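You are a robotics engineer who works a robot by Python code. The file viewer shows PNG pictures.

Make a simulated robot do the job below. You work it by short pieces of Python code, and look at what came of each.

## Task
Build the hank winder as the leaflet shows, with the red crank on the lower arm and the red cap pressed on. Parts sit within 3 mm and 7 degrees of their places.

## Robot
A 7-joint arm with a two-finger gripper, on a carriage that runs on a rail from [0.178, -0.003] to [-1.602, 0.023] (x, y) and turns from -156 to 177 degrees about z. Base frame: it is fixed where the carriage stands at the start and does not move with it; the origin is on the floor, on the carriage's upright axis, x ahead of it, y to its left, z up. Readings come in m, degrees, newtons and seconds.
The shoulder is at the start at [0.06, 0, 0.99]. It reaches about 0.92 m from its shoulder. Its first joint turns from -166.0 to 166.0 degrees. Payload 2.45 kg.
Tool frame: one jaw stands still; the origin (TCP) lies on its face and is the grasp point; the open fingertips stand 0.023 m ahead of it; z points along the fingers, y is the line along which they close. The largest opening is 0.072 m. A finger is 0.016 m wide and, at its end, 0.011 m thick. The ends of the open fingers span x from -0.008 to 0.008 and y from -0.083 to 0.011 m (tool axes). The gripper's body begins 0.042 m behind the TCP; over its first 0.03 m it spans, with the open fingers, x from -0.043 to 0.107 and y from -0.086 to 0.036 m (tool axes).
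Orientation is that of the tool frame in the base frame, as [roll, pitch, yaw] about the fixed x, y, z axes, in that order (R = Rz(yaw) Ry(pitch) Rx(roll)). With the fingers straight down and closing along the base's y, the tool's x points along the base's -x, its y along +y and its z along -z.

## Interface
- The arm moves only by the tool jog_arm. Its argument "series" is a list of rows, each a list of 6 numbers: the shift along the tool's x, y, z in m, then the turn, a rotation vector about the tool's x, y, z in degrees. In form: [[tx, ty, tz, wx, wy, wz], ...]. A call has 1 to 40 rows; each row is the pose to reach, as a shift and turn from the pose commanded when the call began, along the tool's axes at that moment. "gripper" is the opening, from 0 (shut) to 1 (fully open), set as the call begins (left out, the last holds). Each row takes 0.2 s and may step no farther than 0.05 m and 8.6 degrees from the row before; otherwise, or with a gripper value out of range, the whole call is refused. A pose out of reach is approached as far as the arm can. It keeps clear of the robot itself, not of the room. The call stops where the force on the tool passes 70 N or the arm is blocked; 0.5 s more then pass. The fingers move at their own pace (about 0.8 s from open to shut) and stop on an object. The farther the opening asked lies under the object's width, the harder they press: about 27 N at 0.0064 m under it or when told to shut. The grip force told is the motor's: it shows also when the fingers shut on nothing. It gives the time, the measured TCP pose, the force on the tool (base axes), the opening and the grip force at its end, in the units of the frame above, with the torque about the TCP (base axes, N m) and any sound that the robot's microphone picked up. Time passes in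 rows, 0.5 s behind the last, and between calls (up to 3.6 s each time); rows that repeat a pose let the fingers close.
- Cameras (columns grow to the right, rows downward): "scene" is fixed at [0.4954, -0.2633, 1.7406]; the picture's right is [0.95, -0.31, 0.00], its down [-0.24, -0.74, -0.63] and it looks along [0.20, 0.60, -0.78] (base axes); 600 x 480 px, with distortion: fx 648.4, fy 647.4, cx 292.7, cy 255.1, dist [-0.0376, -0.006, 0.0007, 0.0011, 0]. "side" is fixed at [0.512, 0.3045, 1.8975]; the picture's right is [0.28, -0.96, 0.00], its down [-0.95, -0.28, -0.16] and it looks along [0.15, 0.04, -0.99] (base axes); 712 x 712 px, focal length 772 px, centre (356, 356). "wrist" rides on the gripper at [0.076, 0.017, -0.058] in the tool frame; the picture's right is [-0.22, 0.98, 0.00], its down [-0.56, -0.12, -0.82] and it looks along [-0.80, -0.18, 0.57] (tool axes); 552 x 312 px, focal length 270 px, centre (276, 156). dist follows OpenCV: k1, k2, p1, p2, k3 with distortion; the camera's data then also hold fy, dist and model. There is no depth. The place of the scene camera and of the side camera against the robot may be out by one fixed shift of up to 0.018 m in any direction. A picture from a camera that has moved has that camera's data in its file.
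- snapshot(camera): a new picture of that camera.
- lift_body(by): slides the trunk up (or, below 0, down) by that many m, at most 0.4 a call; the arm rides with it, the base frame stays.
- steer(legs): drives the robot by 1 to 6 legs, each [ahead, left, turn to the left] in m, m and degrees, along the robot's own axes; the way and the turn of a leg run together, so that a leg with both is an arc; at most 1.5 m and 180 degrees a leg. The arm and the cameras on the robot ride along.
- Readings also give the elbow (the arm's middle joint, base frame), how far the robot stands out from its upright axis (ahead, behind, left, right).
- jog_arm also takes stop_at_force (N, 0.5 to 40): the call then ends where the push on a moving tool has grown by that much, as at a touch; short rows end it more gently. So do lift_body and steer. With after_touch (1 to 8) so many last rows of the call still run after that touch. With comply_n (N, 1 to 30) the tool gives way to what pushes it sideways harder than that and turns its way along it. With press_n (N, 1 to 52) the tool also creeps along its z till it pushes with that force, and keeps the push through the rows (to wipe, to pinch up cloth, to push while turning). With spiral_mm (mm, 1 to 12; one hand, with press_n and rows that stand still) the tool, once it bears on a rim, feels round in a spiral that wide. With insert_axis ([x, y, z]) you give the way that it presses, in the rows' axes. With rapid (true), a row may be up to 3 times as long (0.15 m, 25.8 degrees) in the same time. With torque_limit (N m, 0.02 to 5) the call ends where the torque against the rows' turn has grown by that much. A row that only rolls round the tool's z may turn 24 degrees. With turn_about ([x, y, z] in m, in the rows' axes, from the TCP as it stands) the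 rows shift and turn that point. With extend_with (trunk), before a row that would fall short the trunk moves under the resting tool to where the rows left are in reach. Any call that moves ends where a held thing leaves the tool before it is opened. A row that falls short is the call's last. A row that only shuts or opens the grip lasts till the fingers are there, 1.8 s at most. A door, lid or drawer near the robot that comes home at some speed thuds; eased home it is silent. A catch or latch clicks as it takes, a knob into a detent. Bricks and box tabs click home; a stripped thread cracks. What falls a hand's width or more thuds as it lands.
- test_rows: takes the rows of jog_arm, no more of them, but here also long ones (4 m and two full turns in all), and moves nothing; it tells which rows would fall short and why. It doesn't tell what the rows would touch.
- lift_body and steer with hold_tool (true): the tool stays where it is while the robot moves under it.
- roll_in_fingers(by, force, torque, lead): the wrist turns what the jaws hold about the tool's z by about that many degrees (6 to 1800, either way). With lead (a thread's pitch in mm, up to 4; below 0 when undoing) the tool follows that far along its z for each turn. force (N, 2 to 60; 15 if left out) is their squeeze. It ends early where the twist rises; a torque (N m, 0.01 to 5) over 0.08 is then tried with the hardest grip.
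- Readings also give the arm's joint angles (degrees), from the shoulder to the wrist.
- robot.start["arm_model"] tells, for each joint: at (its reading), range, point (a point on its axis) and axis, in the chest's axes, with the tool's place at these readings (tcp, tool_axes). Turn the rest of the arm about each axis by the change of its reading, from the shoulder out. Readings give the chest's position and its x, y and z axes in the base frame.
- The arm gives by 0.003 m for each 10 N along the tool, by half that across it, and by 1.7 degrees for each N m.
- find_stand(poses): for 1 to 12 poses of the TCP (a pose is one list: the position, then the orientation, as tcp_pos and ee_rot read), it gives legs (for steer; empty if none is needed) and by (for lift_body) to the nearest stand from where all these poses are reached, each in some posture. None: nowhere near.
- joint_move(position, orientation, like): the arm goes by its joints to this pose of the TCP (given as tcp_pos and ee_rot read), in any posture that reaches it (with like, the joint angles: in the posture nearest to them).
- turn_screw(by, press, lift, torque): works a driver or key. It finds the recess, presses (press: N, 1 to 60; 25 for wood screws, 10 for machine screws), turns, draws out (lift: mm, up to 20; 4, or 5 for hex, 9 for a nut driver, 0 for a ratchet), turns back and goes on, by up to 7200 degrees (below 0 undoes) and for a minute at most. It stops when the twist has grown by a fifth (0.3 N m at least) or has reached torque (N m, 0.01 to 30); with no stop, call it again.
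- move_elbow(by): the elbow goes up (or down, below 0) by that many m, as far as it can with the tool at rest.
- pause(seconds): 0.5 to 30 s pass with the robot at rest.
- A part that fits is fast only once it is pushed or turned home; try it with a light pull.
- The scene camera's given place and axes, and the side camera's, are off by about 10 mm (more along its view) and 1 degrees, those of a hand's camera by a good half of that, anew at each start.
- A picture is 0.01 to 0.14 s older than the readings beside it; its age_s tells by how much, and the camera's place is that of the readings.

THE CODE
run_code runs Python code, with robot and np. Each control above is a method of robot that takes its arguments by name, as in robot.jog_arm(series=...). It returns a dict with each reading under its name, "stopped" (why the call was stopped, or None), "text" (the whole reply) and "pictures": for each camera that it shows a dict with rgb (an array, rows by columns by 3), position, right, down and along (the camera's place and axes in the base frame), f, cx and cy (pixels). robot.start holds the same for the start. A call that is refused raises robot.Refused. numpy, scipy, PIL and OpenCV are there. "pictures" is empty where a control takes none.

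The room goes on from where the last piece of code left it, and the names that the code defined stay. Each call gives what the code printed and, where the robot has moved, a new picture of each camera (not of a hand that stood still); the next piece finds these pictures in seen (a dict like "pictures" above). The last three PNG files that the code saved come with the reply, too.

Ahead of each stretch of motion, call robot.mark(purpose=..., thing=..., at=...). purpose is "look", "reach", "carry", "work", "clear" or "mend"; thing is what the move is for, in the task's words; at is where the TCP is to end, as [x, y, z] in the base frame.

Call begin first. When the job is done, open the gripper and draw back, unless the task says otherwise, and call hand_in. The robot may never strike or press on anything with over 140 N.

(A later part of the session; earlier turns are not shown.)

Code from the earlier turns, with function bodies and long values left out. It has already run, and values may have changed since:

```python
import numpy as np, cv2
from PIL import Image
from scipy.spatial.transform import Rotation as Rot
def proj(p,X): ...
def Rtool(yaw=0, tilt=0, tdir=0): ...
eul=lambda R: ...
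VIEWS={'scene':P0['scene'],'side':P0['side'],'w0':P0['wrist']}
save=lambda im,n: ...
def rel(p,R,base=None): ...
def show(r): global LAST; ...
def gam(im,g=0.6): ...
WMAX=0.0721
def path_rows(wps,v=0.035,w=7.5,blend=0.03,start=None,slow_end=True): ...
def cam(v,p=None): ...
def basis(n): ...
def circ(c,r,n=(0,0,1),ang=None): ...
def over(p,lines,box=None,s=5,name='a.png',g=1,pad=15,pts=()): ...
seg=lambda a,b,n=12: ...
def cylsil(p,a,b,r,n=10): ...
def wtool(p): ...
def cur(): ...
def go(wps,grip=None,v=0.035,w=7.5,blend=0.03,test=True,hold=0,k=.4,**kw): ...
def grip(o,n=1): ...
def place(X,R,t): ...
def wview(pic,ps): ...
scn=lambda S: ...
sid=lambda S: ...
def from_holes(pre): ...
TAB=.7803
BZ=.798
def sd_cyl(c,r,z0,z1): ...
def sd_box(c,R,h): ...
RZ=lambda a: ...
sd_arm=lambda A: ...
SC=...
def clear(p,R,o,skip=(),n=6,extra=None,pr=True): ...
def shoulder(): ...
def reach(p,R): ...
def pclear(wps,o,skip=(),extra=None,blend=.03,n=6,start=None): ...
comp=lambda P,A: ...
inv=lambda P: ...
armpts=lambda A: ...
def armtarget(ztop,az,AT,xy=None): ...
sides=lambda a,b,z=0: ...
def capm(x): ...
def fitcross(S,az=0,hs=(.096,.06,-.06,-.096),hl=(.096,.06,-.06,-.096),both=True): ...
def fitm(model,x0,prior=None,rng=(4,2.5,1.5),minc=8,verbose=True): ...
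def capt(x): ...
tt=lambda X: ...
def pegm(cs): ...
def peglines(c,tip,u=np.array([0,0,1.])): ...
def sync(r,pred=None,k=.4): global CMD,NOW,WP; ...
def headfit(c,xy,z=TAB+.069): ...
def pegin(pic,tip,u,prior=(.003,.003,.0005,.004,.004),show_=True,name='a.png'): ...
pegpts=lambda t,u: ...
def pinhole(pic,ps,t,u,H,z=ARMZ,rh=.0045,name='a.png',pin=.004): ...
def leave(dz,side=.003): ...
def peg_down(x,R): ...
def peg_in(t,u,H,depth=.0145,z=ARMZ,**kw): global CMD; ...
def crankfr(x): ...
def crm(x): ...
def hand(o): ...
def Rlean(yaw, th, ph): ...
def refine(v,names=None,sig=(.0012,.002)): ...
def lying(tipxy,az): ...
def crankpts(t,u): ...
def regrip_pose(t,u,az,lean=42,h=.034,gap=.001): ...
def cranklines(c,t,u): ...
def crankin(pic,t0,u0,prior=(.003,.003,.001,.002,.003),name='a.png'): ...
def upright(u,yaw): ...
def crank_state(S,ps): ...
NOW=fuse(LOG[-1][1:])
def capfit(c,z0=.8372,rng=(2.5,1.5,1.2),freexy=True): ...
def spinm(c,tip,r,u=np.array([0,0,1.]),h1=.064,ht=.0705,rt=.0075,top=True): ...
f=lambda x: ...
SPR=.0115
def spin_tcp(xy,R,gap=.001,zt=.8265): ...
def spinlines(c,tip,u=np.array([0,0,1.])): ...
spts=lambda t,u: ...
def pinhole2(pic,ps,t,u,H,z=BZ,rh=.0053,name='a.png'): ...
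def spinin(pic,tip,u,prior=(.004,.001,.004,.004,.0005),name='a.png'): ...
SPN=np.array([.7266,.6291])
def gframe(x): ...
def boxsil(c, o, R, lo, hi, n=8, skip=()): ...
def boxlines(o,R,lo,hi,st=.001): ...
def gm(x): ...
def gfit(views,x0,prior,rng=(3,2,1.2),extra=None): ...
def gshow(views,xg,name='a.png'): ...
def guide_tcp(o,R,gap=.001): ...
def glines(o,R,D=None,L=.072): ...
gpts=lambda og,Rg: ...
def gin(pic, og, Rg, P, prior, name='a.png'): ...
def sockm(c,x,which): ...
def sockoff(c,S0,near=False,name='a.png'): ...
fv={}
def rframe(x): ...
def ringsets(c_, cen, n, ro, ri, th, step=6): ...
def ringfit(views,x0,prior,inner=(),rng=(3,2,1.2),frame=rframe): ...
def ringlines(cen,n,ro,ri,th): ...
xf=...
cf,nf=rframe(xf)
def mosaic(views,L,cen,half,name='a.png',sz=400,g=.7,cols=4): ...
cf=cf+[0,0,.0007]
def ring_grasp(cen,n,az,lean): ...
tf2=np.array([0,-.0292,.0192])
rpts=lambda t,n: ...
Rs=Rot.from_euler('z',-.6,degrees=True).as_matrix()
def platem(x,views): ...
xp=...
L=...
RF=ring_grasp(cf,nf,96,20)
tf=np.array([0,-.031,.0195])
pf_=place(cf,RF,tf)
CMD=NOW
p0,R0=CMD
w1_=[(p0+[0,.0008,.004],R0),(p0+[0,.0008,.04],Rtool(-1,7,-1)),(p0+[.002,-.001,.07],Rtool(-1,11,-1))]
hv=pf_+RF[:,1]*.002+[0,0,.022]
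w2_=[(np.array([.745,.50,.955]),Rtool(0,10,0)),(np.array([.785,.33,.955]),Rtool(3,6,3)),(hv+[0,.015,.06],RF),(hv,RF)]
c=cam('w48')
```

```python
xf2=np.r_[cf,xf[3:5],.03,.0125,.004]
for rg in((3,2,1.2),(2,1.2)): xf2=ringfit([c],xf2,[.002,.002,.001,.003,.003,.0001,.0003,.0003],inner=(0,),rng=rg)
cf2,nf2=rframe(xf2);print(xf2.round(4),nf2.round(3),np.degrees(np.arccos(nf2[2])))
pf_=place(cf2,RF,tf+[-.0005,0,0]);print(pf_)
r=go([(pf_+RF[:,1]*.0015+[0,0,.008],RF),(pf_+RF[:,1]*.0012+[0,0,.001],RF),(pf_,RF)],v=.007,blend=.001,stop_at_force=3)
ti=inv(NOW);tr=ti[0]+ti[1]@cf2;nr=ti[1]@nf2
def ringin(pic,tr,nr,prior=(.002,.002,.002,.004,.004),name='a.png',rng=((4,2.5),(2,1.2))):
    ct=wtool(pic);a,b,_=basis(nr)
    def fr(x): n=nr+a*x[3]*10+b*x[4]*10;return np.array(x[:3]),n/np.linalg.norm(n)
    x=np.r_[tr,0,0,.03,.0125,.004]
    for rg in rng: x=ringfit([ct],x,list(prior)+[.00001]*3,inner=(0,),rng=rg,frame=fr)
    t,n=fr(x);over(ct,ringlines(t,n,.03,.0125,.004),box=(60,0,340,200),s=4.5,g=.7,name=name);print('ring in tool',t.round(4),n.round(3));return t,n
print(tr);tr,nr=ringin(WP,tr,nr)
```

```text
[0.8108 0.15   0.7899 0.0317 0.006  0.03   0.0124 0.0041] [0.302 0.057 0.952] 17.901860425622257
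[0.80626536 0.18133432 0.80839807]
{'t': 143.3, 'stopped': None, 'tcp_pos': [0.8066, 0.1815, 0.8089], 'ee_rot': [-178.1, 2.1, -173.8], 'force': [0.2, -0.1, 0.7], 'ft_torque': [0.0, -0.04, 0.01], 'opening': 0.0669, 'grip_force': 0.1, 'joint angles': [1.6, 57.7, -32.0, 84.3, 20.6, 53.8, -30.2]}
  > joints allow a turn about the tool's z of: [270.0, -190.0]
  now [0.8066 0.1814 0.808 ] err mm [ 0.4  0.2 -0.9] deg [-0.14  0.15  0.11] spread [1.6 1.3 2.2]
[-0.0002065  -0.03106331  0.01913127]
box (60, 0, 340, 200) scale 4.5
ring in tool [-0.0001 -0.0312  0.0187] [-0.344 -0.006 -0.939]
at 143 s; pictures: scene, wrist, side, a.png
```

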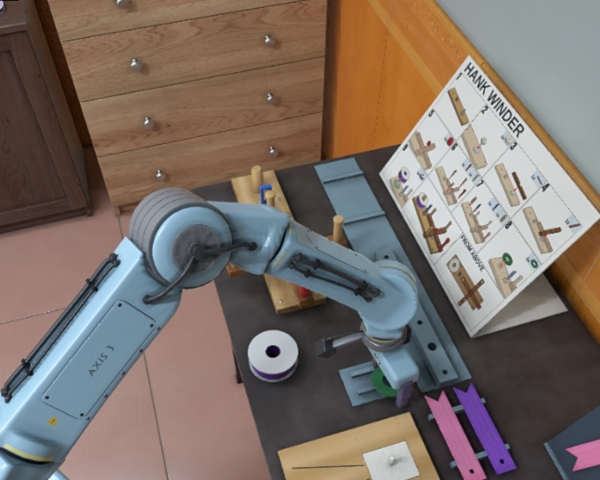

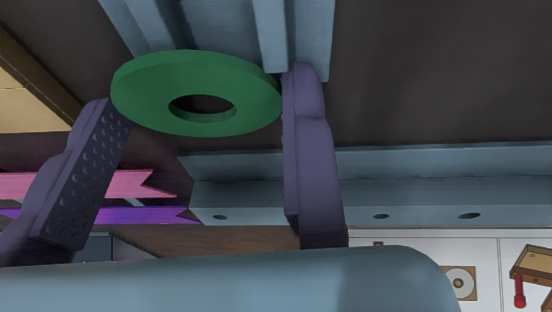

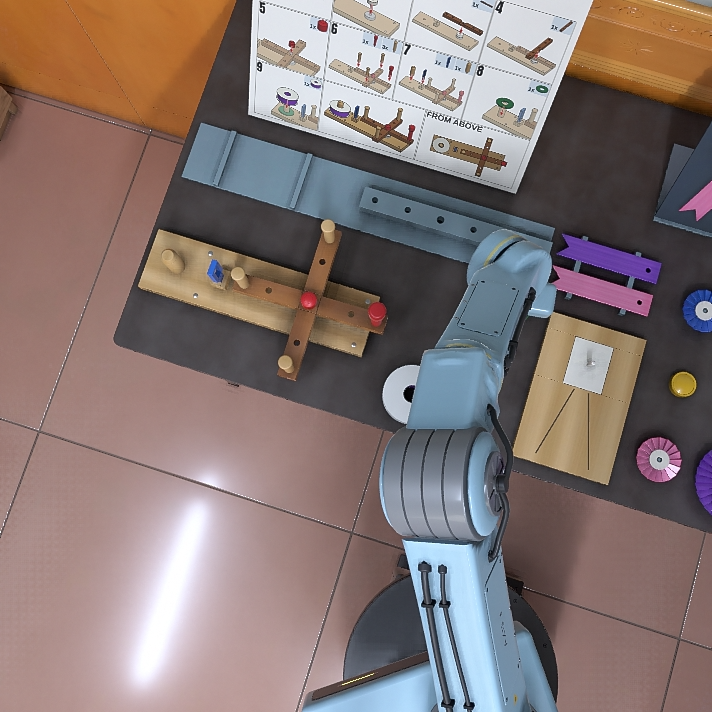

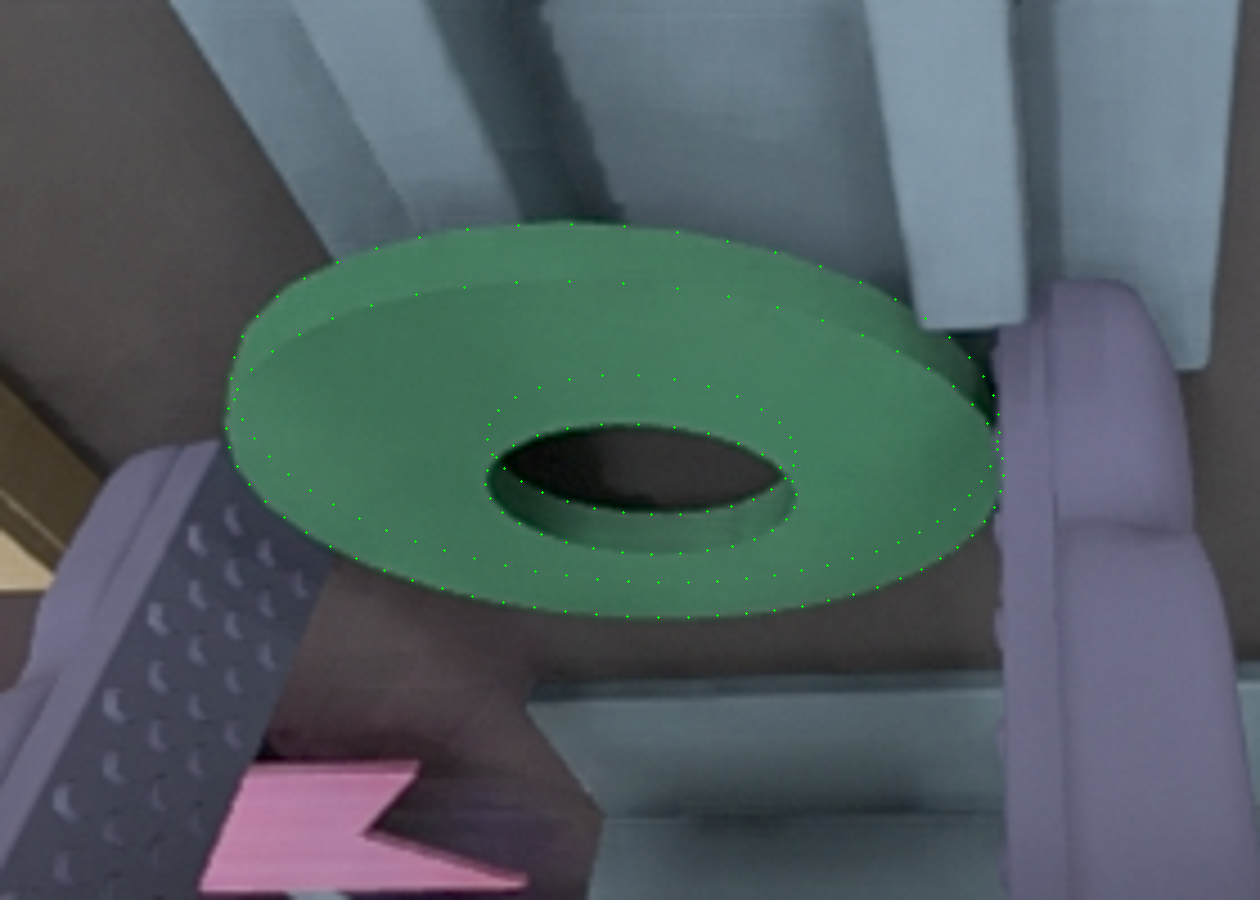

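```python
grip(.054)
tr,nr=ringin(WP,tr+[0,.0015,0],nr)
SC.pop('felt',None)
RF2=upright(nr,70);print(eul(RF2),RF2@nr)
ph=place([*SPN,.8555+.010],RF2,tr);p0=NOW[0];print(ph)
wps=[(p0+[0.001,0,.02],RF),(p0+[0,.02,.08],Rtool(10,5,10)),(np.array([.76,.32,.965]),Rtool(35,12,35)),(np.array([.715,.52,.965]),Rtool(62,19,62)),(ph+[0,-.005,.045],RF2),(ph,RF2)]
pclear(wps,.058,skip=(('held','table'),('held','fr1'),('held','fr2'),('held','fstand')),extra=rpts(tr,nr),blend=.025,n=12)
pl=place([*SPN,BZ+.0105],RF2,tr)
pclear([(pl,RF2)],.066,start=(ph,RF2))
```

```text
{'t': 144.1, 'stopped': None, 'tcp_pos': [0.8066, 0.1794, 0.8076], 'ee_rot': [-178.2, 2.4, -173.8], 'force': [0.1, -3.1, 0.0], 'ft_torque': [-0.06, -0.02, 0.04], 'opening': 0.0567, 'grip_force': 13.5, 'joint angles': [1.9, 57.5, -31.9, 84.5, 20.9, 53.4, -30.4]}
  > mean force: [0.34, -3.3, 0.17]
  > joints allow a turn about the tool's z of: [270.0, -190.0]
  now [0.807  0.18   0.8076] err mm [ 0.9 -2.  -0.5] deg [ 0.06 -0.17  0.02] spread [1.1 2.2 0.6]
box (60, 0, 340, 200) scale 4.5
ring in tool [-0.0002 -0.0286  0.0185] [-0.341 -0.016 -0.94 ]
[-179.0219415361721, 19.95607387775635, -109.66616036596257] [ 0.00000065 -0.00000024  1.        ]
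[0.69727006 0.63288609 0.88236742]
  path: reach 0.7088 [(3.4, 'fix', 'fr1'), (6.5, 'fix', 'fstand'), (8.1, 'held', 'spin'), (8.5, 'fix', 'table'), (10.7, 'mov', 'table'), (11.8, 'mov', 'fstand'), (16.5, 'mov', 'rosb'), (17.5, 'fix', 'spin'), (17.8, 'held', 'tray'), (18.7, 'mov', 'spin'), (24.3, 'mov', 'fr2'), (28.4, 'fix', 'fr2')]
  path: reach 0.7078 [(2.7, 'fix', 'board'), (3.9, 'mov', 'board'), (10.4, 'block', 'guide'), (12.7, 'block', 'spin'), (14.9, 'flange', 'guide'), (17.0, 'fix', 'spin')]
at 144 s; pictures: scene, wrist, side, a.png
```

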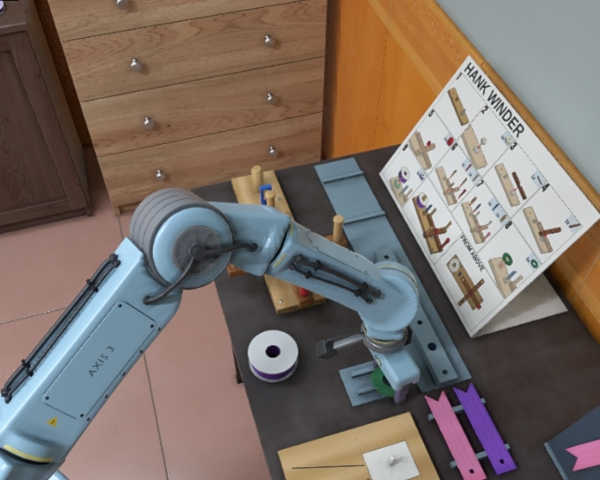

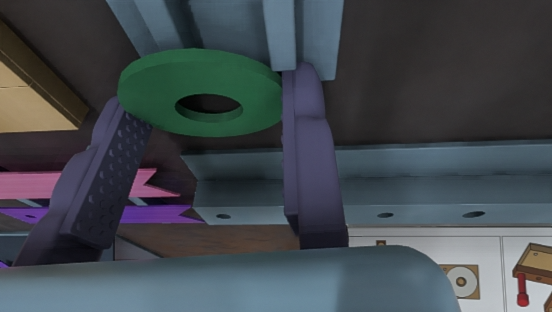

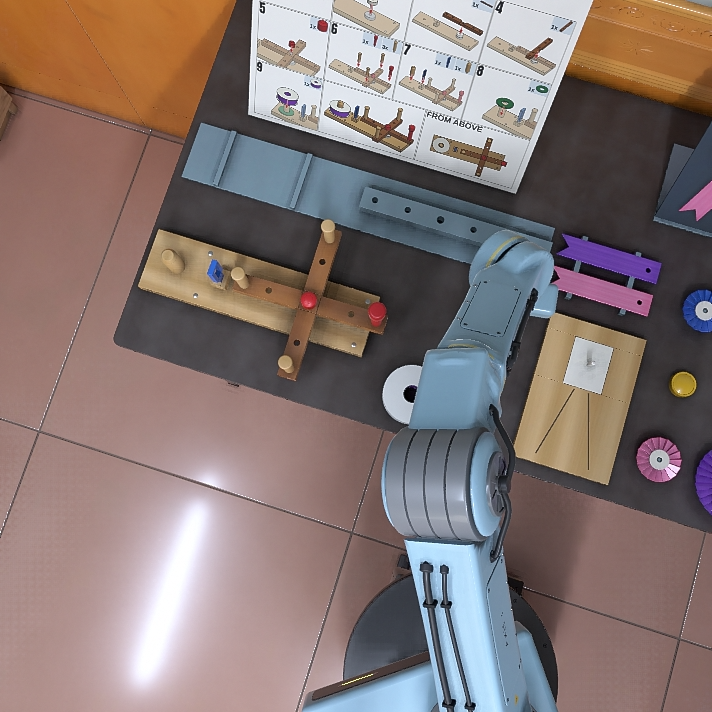

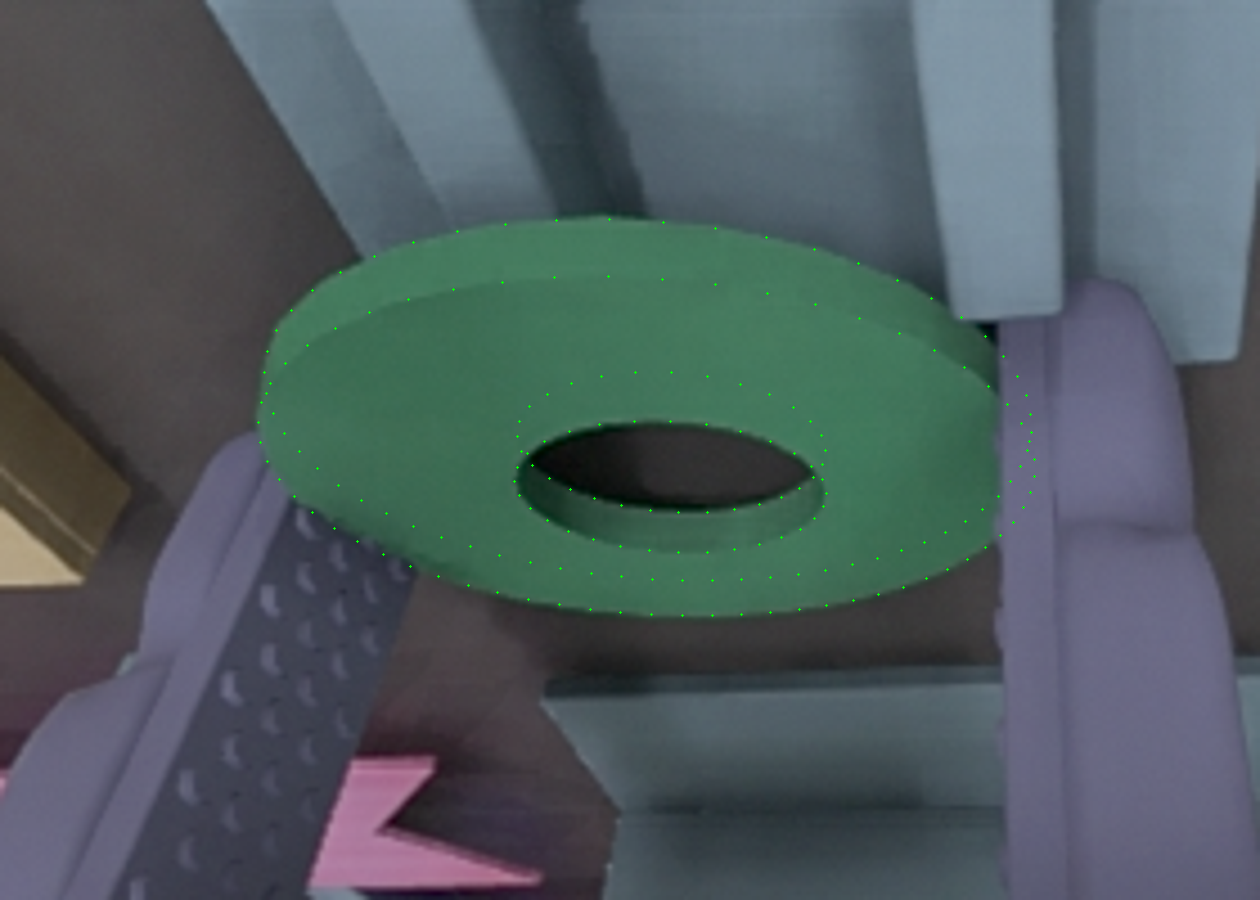

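```python
wps=[(p0+[.003,-.0015,.003],RF),(p0+[0.003,-.001,.025],RF),(p0+[0,.02,.08],Rtool(10,5,10)),(np.array([.76,.32,.965]),Rtool(35,12,35)),(np.array([.715,.52,.965]),Rtool(62,19,62)),(ph+[0,-.005,.045],RF2),(ph,RF2)]
rows=path_rows(wps,.035,7.5,.02);print([np.round((p-p0)*1e3,1) for p,R in rows[:3]],len(rows))
```

```text
[array([ 3. , -1.1, 17.1]), array([ 1.7,  8.2, 49.2]), array([-1.6, 23.1, 79. ])] 19
at 144 s; pictures: none, as the robot has not moved
```

```python
def go2(pre,wps,grip=None,v=.035,w=7.5,blend=.03,k=.4,**kw):
    base=cur();rows=[rel(p,R,base) for p,R in pre+path_rows(wps,v,w,blend,pre[-1])]
    assert len(rows)<=40
    t=robot.test_rows(series=rows)
    if 'every row is in reach' not in t['text']: raise Exception('NOT MOVED: '+t['text'])
    if grip is not None: kw['gripper']=float(np.clip(grip/WMAX,0,1))
    r=robot.jog_arm(series=rows,**kw);show(r);sync(r,(np.array(wps[-1][0],float),wps[-1][1]) if r['stopped'] is None else None,k);return r
robot.mark(purpose='carry',thing='felt ring',at=pl.tolist())
r=go2(wps[:1],wps[1:],blend=.02)
tr,nr=ringin(WP,tr,nr,prior=(.002,.002,.002,.01,.004),name='b.png');print(NOW[0]+NOW[1]@tr,NOW[1]@nr)
VIEWS['w49']=wview(WP,NOW);c=cam('w49')
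over(c,spinlines(c,np.r_[SPN,BZ-.014]),box=(120,0,300,150),s=6,g=.7,name='a.png');
```

```text
{'t': 148.4, 'stopped': None, 'tcp_pos': [0.696, 0.633, 0.8808], 'ee_rot': [-179.1, 20.1, -109.9], 'force': [0.1, 0.0, 0.2], 'ft_torque': [0.02, -0.02, 0.02], 'opening': 0.0566, 'grip_force': 12.1, 'joint angles': [-20.4, 66.4, -15.6, 43.2, 7.7, 62.8, -46.9]}
  > joints allow a turn about the tool's z of: [240.0, -140.0]
  now [0.6962 0.6333 0.8813] err mm [-1.3  0.7 -1.2] deg [ 0.15  0.1  -0.24] spread [0.9 1.5 0.7]
box (60, 0, 340, 200) scale 4.5
ring in tool [-0.0005 -0.0286  0.0189] [-0.338 -0.013 -0.941]
[0.72566818 0.62990073 0.86412352] [-0.00327282 -0.00405856  0.99998641]
box (120, 0, 300, 150) scale 6
at 148 s; pictures: scene, wrist, side, b.png, a.png
```

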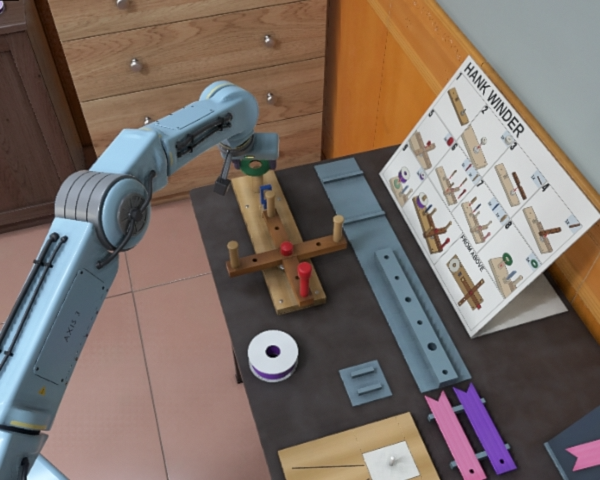

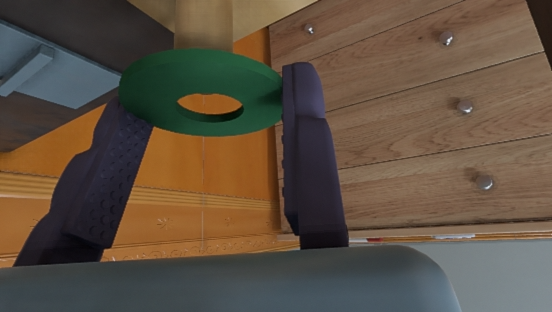

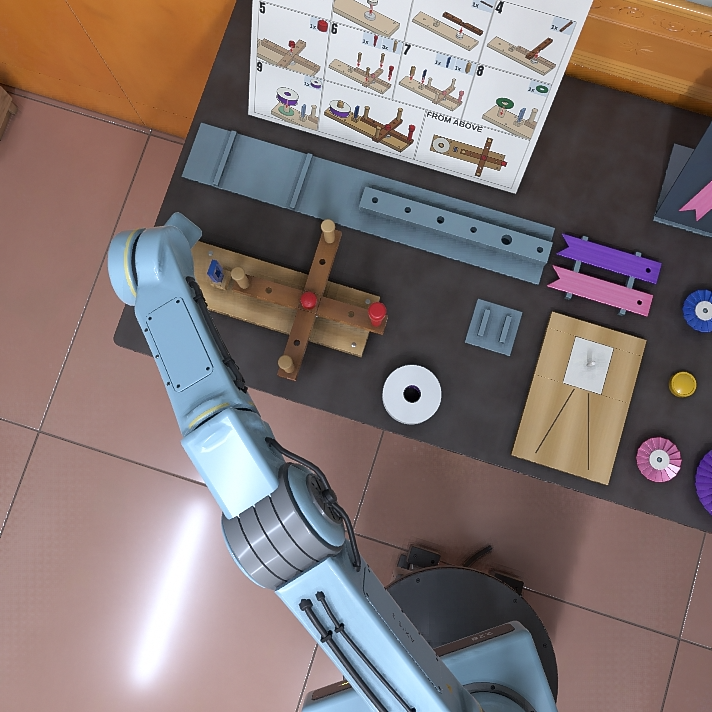

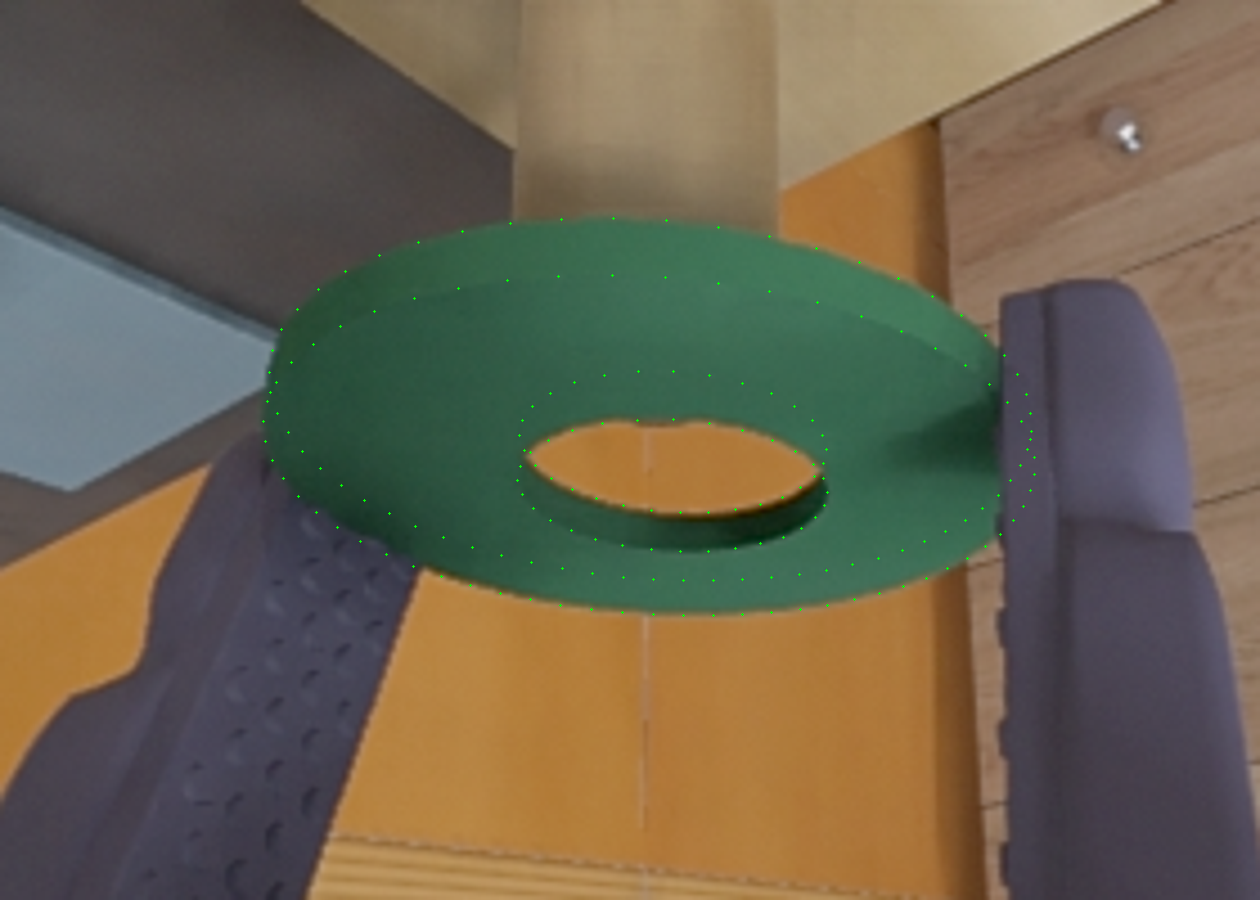

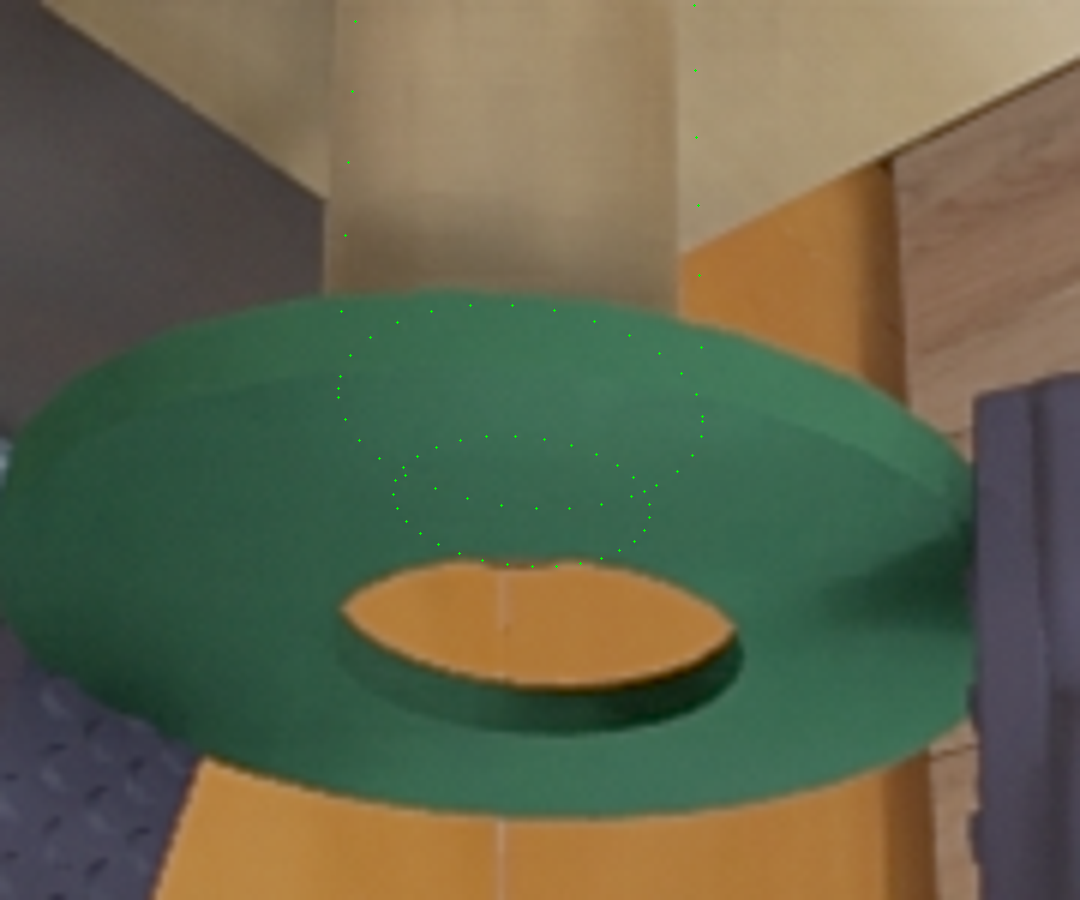

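```python
an=np.degrees(np.arctan2(*(c['position'][:2]-SPN)[::-1]))
m=lambda x:[(c,l) for l in cylsil(c,[x[0],x[1],.822],[x[0],x[1],.841],SPR,14)]+[(c,circ([x[0],x[1],.8555],.008,ang=an+180+np.r_[-12:13:6]))]
xs=fitm(m,SPN+RF2[:2,1]*-.0012,prior=[.002,.002],rng=(2.5,1.5,1.2),minc=5)
d=xs-(NOW[0]+NOW[1]@tr)[:2];print(d)
assert np.hypot(*d)<.004
CMD=NOW;p0,R0=CMD;zr=(NOW[0]+NOW[1]@tr)[2]
r=go([(p0+[d[0],d[1],-.006],R0),(p0+[d[0],d[1],BZ+.0115-zr],R0)],v=.008,blend=.002,stop_at_force=3)
tr2,nr2=ringin(WP,tr,nr,prior=(.002,.002,.002,.01,.004),name='b.png');print(NOW[0]+NOW[1]@tr2,NOW[1]@nr2)
```

```text
fit [0.7279 0.6285] n [11, 14, 5] med 0.26
[ 0.00226063 -0.00138528]
{'t': 151.1, 'stopped': None, 'tcp_pos': [0.6999, 0.6319, 0.8282], 'ee_rot': [-179.1, 20.1, -109.9], 'force': [-0.6, -0.5, 0.9], 'ft_torque': [0.04, 0.02, 0.02], 'opening': 0.0566, 'grip_force': 12.5, 'joint angles': [-19.7, 70.1, -14.0, 44.3, 9.6, 56.9, -46.5]}
  > joints allow a turn about the tool's z of: [240.0, -140.0]
  now [0.6993 0.6319 0.8284] err mm [ 1.1 -0.   1.8] deg [ 0.07 -0.01 -0.01] spread [0.8 0.5 1.2]
box (60, 0, 340, 200) scale 4.5
ring in tool [-0.0004 -0.0285  0.0189] [-0.34  -0.012 -0.94 ]
[0.7286491  0.62845173 0.81117526] [-0.00336996 -0.00284661  0.99999027]
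at 151 s; pictures: scene, wrist, side, b.png
```

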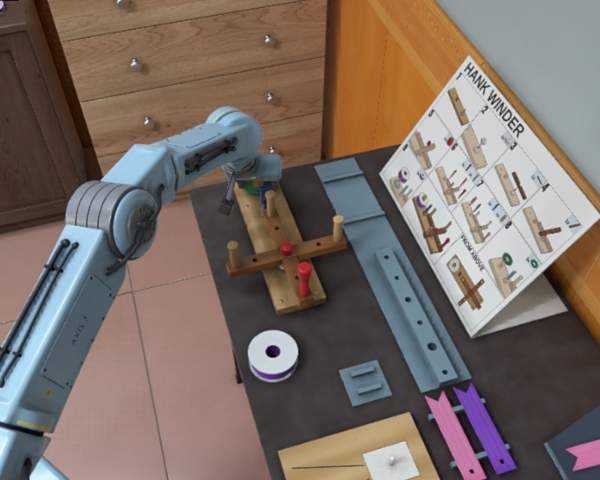

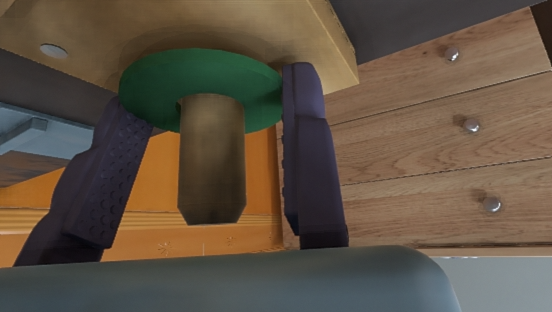

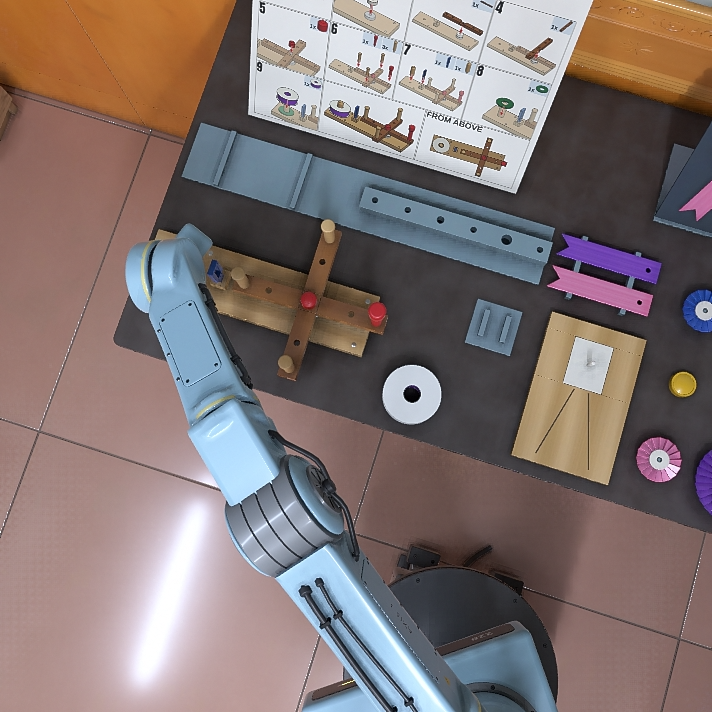

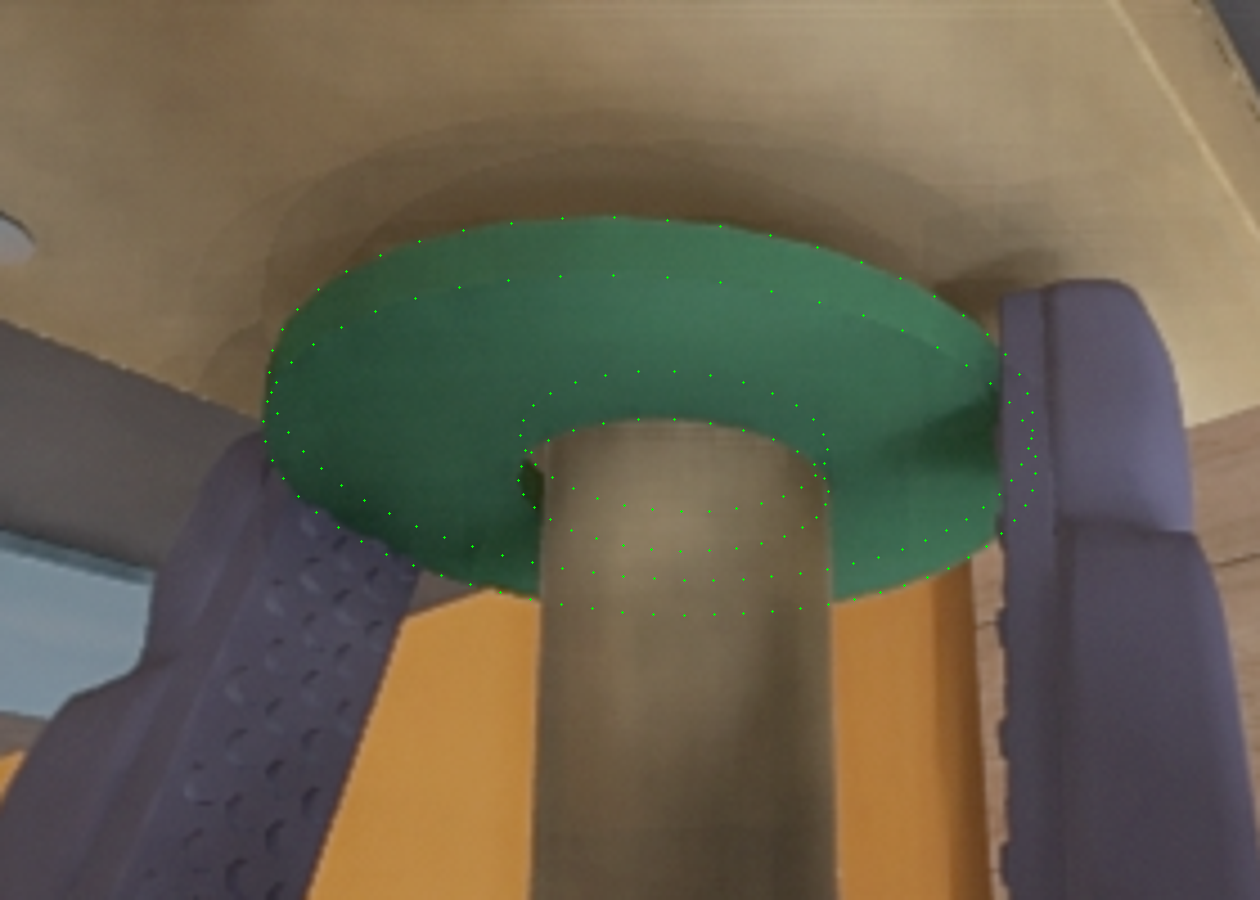

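```python
robot.mark(purpose='clear',thing='felt ring',at=(NOW[0]+[0,0,.07]).tolist())
CMD=NOW;p0,R0=CMD
r=go([(p0+R0[:,1]*.004+[0,0,-.001],R0)],grip=.067,k=1,hold=1)
VIEWS['w50']=wview(WP,NOW);c=cam('w50')
xr=np.r_[.7275,.629,BZ+.002,0,0,.03,.0125,.004]
for rg in((6,3),(3,2,1.2)): xr=ringfit([c],xr,[.003,.003,.001,.002,.002,.00001,.00001,.00001],rng=rg)
print(xr.round(4));over(c,ringlines(*rframe(xr),.03,.0125,.004),box=(60,0,340,200),s=4.5,g=.7);
S50={k:robot.snapshot(camera=k)['pictures'][k] for k in('scene','side')}
```

```text
{'t': 151.8, 'stopped': None, 'tcp_pos': [0.6957, 0.6334, 0.8266], 'ee_rot': [-179.1, 20.1, -109.9], 'force': [0.6, -0.2, -0.3], 'ft_torque': [0.0, 0.02, 0.04], 'opening': 0.0665, 'grip_force': 0.0, 'joint angles': [-20.0, 69.8, -13.9, 45.2, 9.8, 56.2, -46.1]}
  > joints allow a turn about the tool's z of: [240.0, -140.0]
  now [0.6956 0.6333 0.8272] err mm [ 0.1  0.1 -0.1] deg [ 0.08  0.02 -0.02] spread [1.2 1.1 0.8]
[ 0.7284  0.6299  0.7991 -0.0001 -0.0001  0.03    0.0125  0.004 ]
box (60, 0, 340, 200) scale 4.5
at 152 s; pictures: scene, wrist, side, a.png
```

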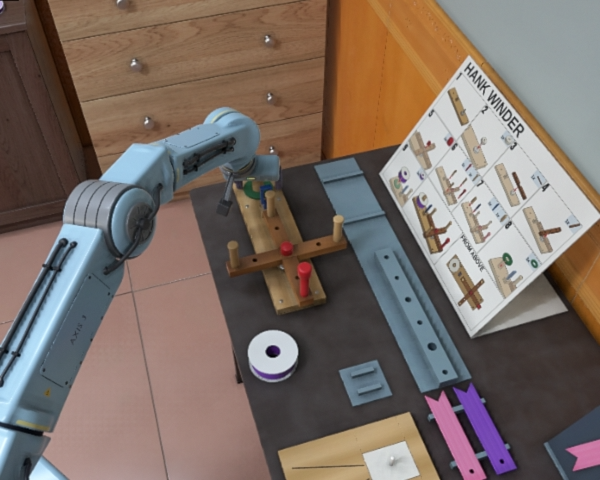

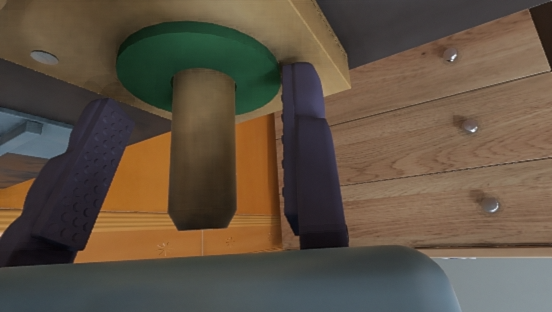

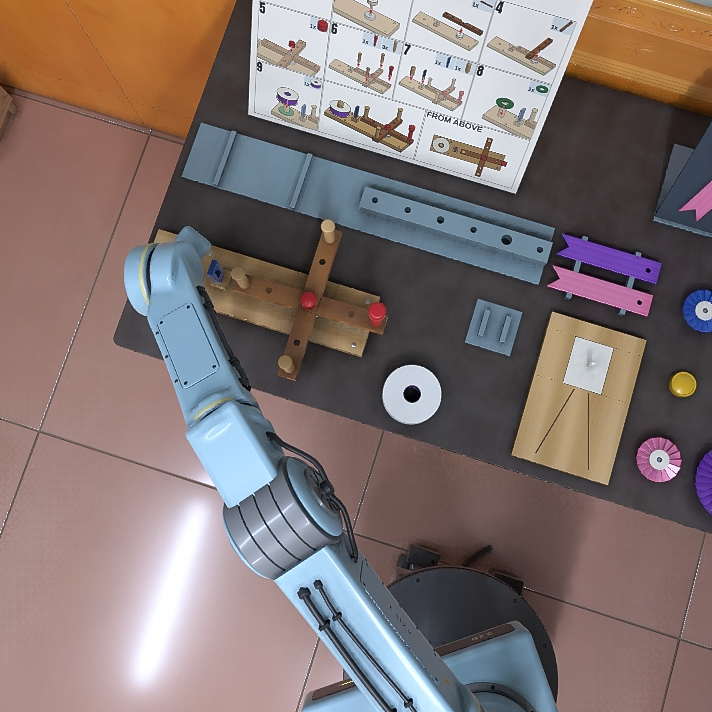

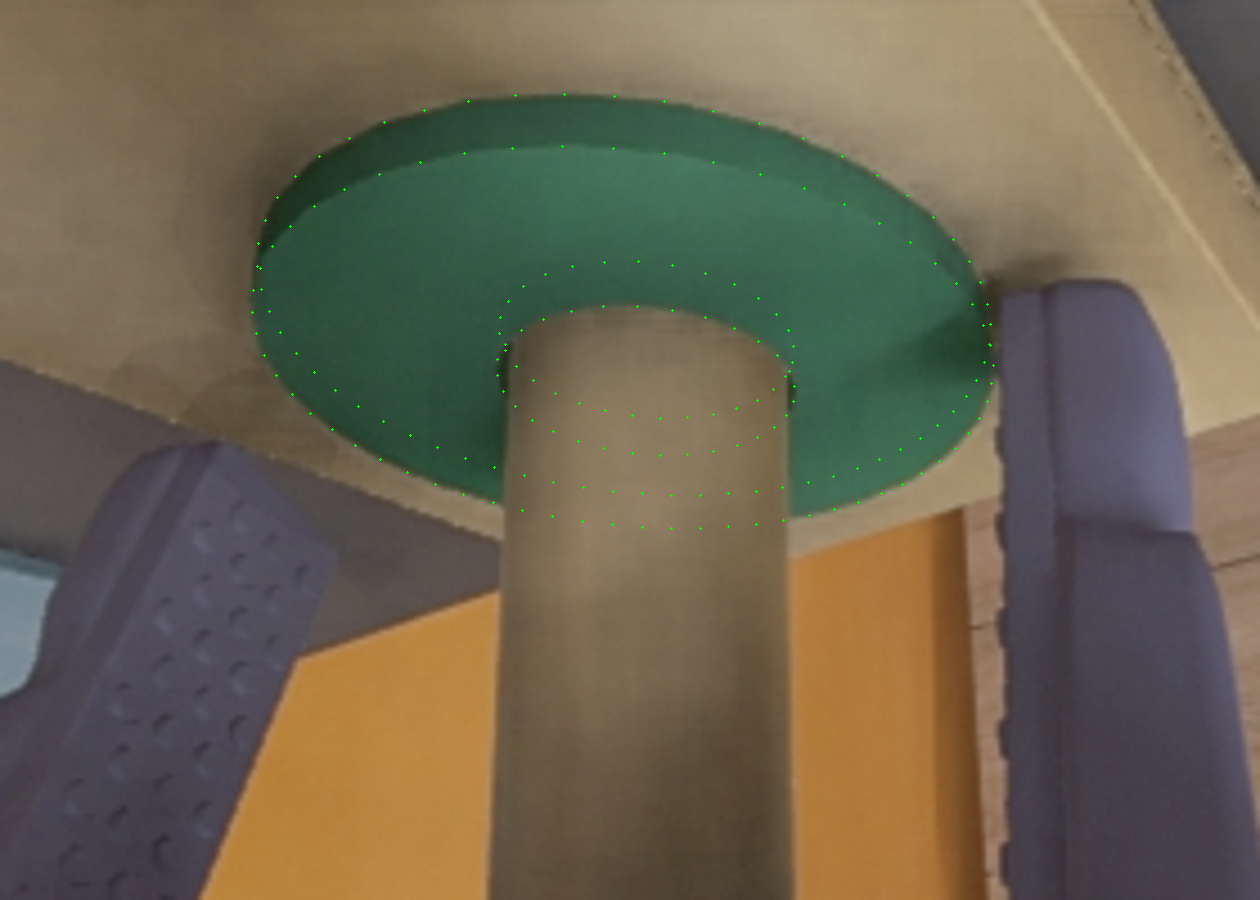

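```python
SC['felton']=sd_cyl([.7275,.629],.03,BZ,BZ+.004)
F0=np.array([.645,.2515,.794]);ims=[]
vs={'scene':scn(S50),'side':sid(S50)};vs.update({k:cam(k) for k in VIEWS if k[0]=='w' and int(k[1:])>2})
sv={}
for k,c_ in vs.items():
    dd=F0-c_['position'];q=proj(c_,F0)[0];Hh,W=c_['rgb'].shape[:2]
    if dd@c_['along']>0 and -10<q[0]<W+10 and -10<q[1]<255+(500 if k[0]=='s' else 0):
        D=dd@c_['along'];h=min(190,int(c_['f']*.06/D)+3);print(k,q.round(0),round(D,3),'az %.0f el %.0f'%(np.degrees(np.arctan2(dd[1],dd[0])),np.degrees(np.arcsin(-dd[2]/np.linalg.norm(dd)))));sv[k]=c_
        im=np.pad(c_['rgb'],((200,200),(200,200),(0,0)))[int(q[1])+200-h:int(q[1])+200+h,int(q[0])+200-h:int(q[0])+200+h]
        im=np.array(Image.fromarray(gam(im,.8)).resize((450,450),Image.BICUBIC));cv2.putText(im,k,(3,15),0,.6,(255,255,0),1);ims.append(im)
while len(ims)%4: ims.append(ims[0]*0)
save(np.vstack([np.hstack(ims[i:i+4]) for i in range(0,len(ims),4)]),'a.png')
```

```text
scene [273. 356.] 1.078 az 76 el 60
side [411. 395.] 1.095 az -19 el 83
w4 [434. 144.] 0.109 az 59 el 32
w32 [402. 225.] 0.178 az 101 el 21
w33 [402. 225.] 0.178 az 101 el 21
w36 [290. 125.] 0.243 az 79 el 35
at 152 s; pictures: a.png
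```

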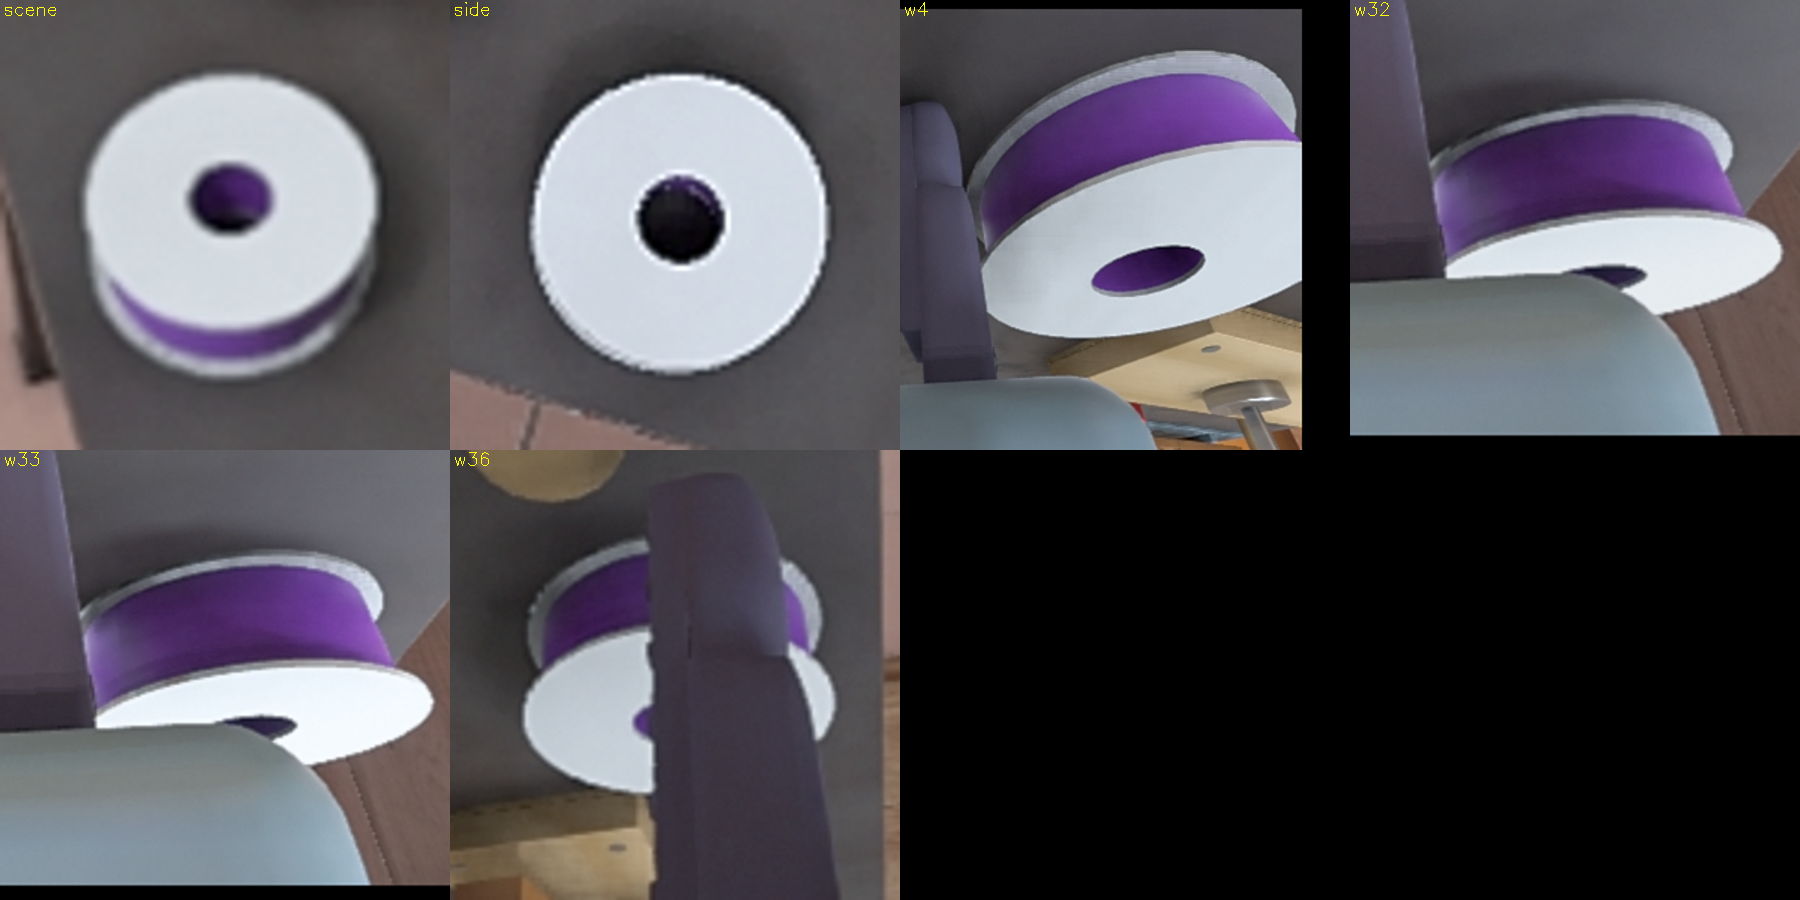

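```python
def spoolm(c_,cen,n,ro,ri,h,inner=True,bottom=True):
    # cen: centre of the top face
    u_,v_,_=basis(n);d=c_['position']-cen;an=np.degrees(np.arctan2(d@v_,d@u_))
    o=[(c_,circ(cen,ro,n,an+180+np.r_[-85:86:6]))]
    if inner:o+=[(c_,circ(cen,ri,n,an+np.r_[-70:71:10]))]
    if bottom:o+=[(c_,circ(cen-n*h,ro,n,an+np.r_[-60:61:6]))]
    return o
Z=np.array([0,0,1.])
def sm(x):
    cen=np.r_[x[:2],TAB+x[2]];o=[(sv['side'],circ(cen,x[3])),(sv['side'],circ(cen,x[4],ang=np.r_[0:360:12]))]
    for k in('scene','w4','w32'):o+=spoolm(sv[k],cen,Z,x[3],x[4],x[2],inner=k!='w32')
    return o
xq=fitm(sm,[.645,.2515,.0275,.042,.0125],prior=[.003,.003,.002,.001,.001],rng=(4,2.5,1.2));cq=np.r_[xq[:2],TAB+xq[2]]
spl=lambda cen,n,ro=.042,ri=.0125,h=.0275:[circ(cen,ro,n),circ(cen-n*h,ro,n),circ(cen,ri,n,np.r_[0:360:10])]
mosaic([sv[k] for k in('side','w4','w32')],spl(cq,Z,xq[3],xq[4],xq[2]),cq,.06,sz=600,cols=3,g=.9)
PH=7
RQ=Rlean(105,0,PH);RQ2=Rlean(140,0,PH);print(RQ.T@Z)
tq=np.array([0,-.0415,.0148])
for R,X in((RQ,cq),(RQ2,np.r_[.7275,.629,.8555+.0275+.006]),(RQ2,np.r_[.7275,.629,.8555+.0275-.016])):
    p=place(X,R,tq);print(p.round(4),'tips',(p+R@[0,0,.023])[2]-X[2],(p+R@[0,-.032,.023])[2]-X[2],(p+R@[0,-.043,.023])[2]-X[2]);clear(p,R,.037,skip=('spool',))
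```

```text
fit [0.6451 0.2515 0.029  0.0413 0.0123] n [66, 30, 29, 15, 21, 23, 15, 17, 11, 8] med 0.32
[-0.         -0.12186934 -0.99254615]
[0.6035 0.2404 0.8189] tips -0.013196456194772388 -0.009296637205807756 -0.007956074428351112
  reach 0.4112 [(14.4, 'fix', 'table'), (20.3, 'mov', 'table'), (58.5, 'block', 'crank'), (60.8, 'block', 'crankS'), (61.7, 'block', 'lo'), (78.3, 'block', 'table')]
[0.6999 0.5961 0.8986] tips -0.013196456194772388 -0.009296637205807756 -0.007956074428351112
  reach 0.7212 [(24.8, 'mov', 'spin'), (25.0, 'fix', 'guide'), (34.7, 'fix', 'spin'), (51.8, 'cam', 'peg1'), (55.3, 'fix', 'peg1'), (56.5, 'block', 'peg1')]
[0.6999 0.5961 0.8766] tips -0.013196456194772388 -0.009296637205807756 -0.007956074428351112
  reach 0.7188 [(2.8, 'mov', 'spin'), (24.1, 'fix', 'guide'), (28.2, 'fix', 'spin'), (30.1, 'cam', 'peg1'), (41.8, 'block', 'peg1'), (42.0, 'fix', 'sock')]
at 152 s; pictures: a.png
```

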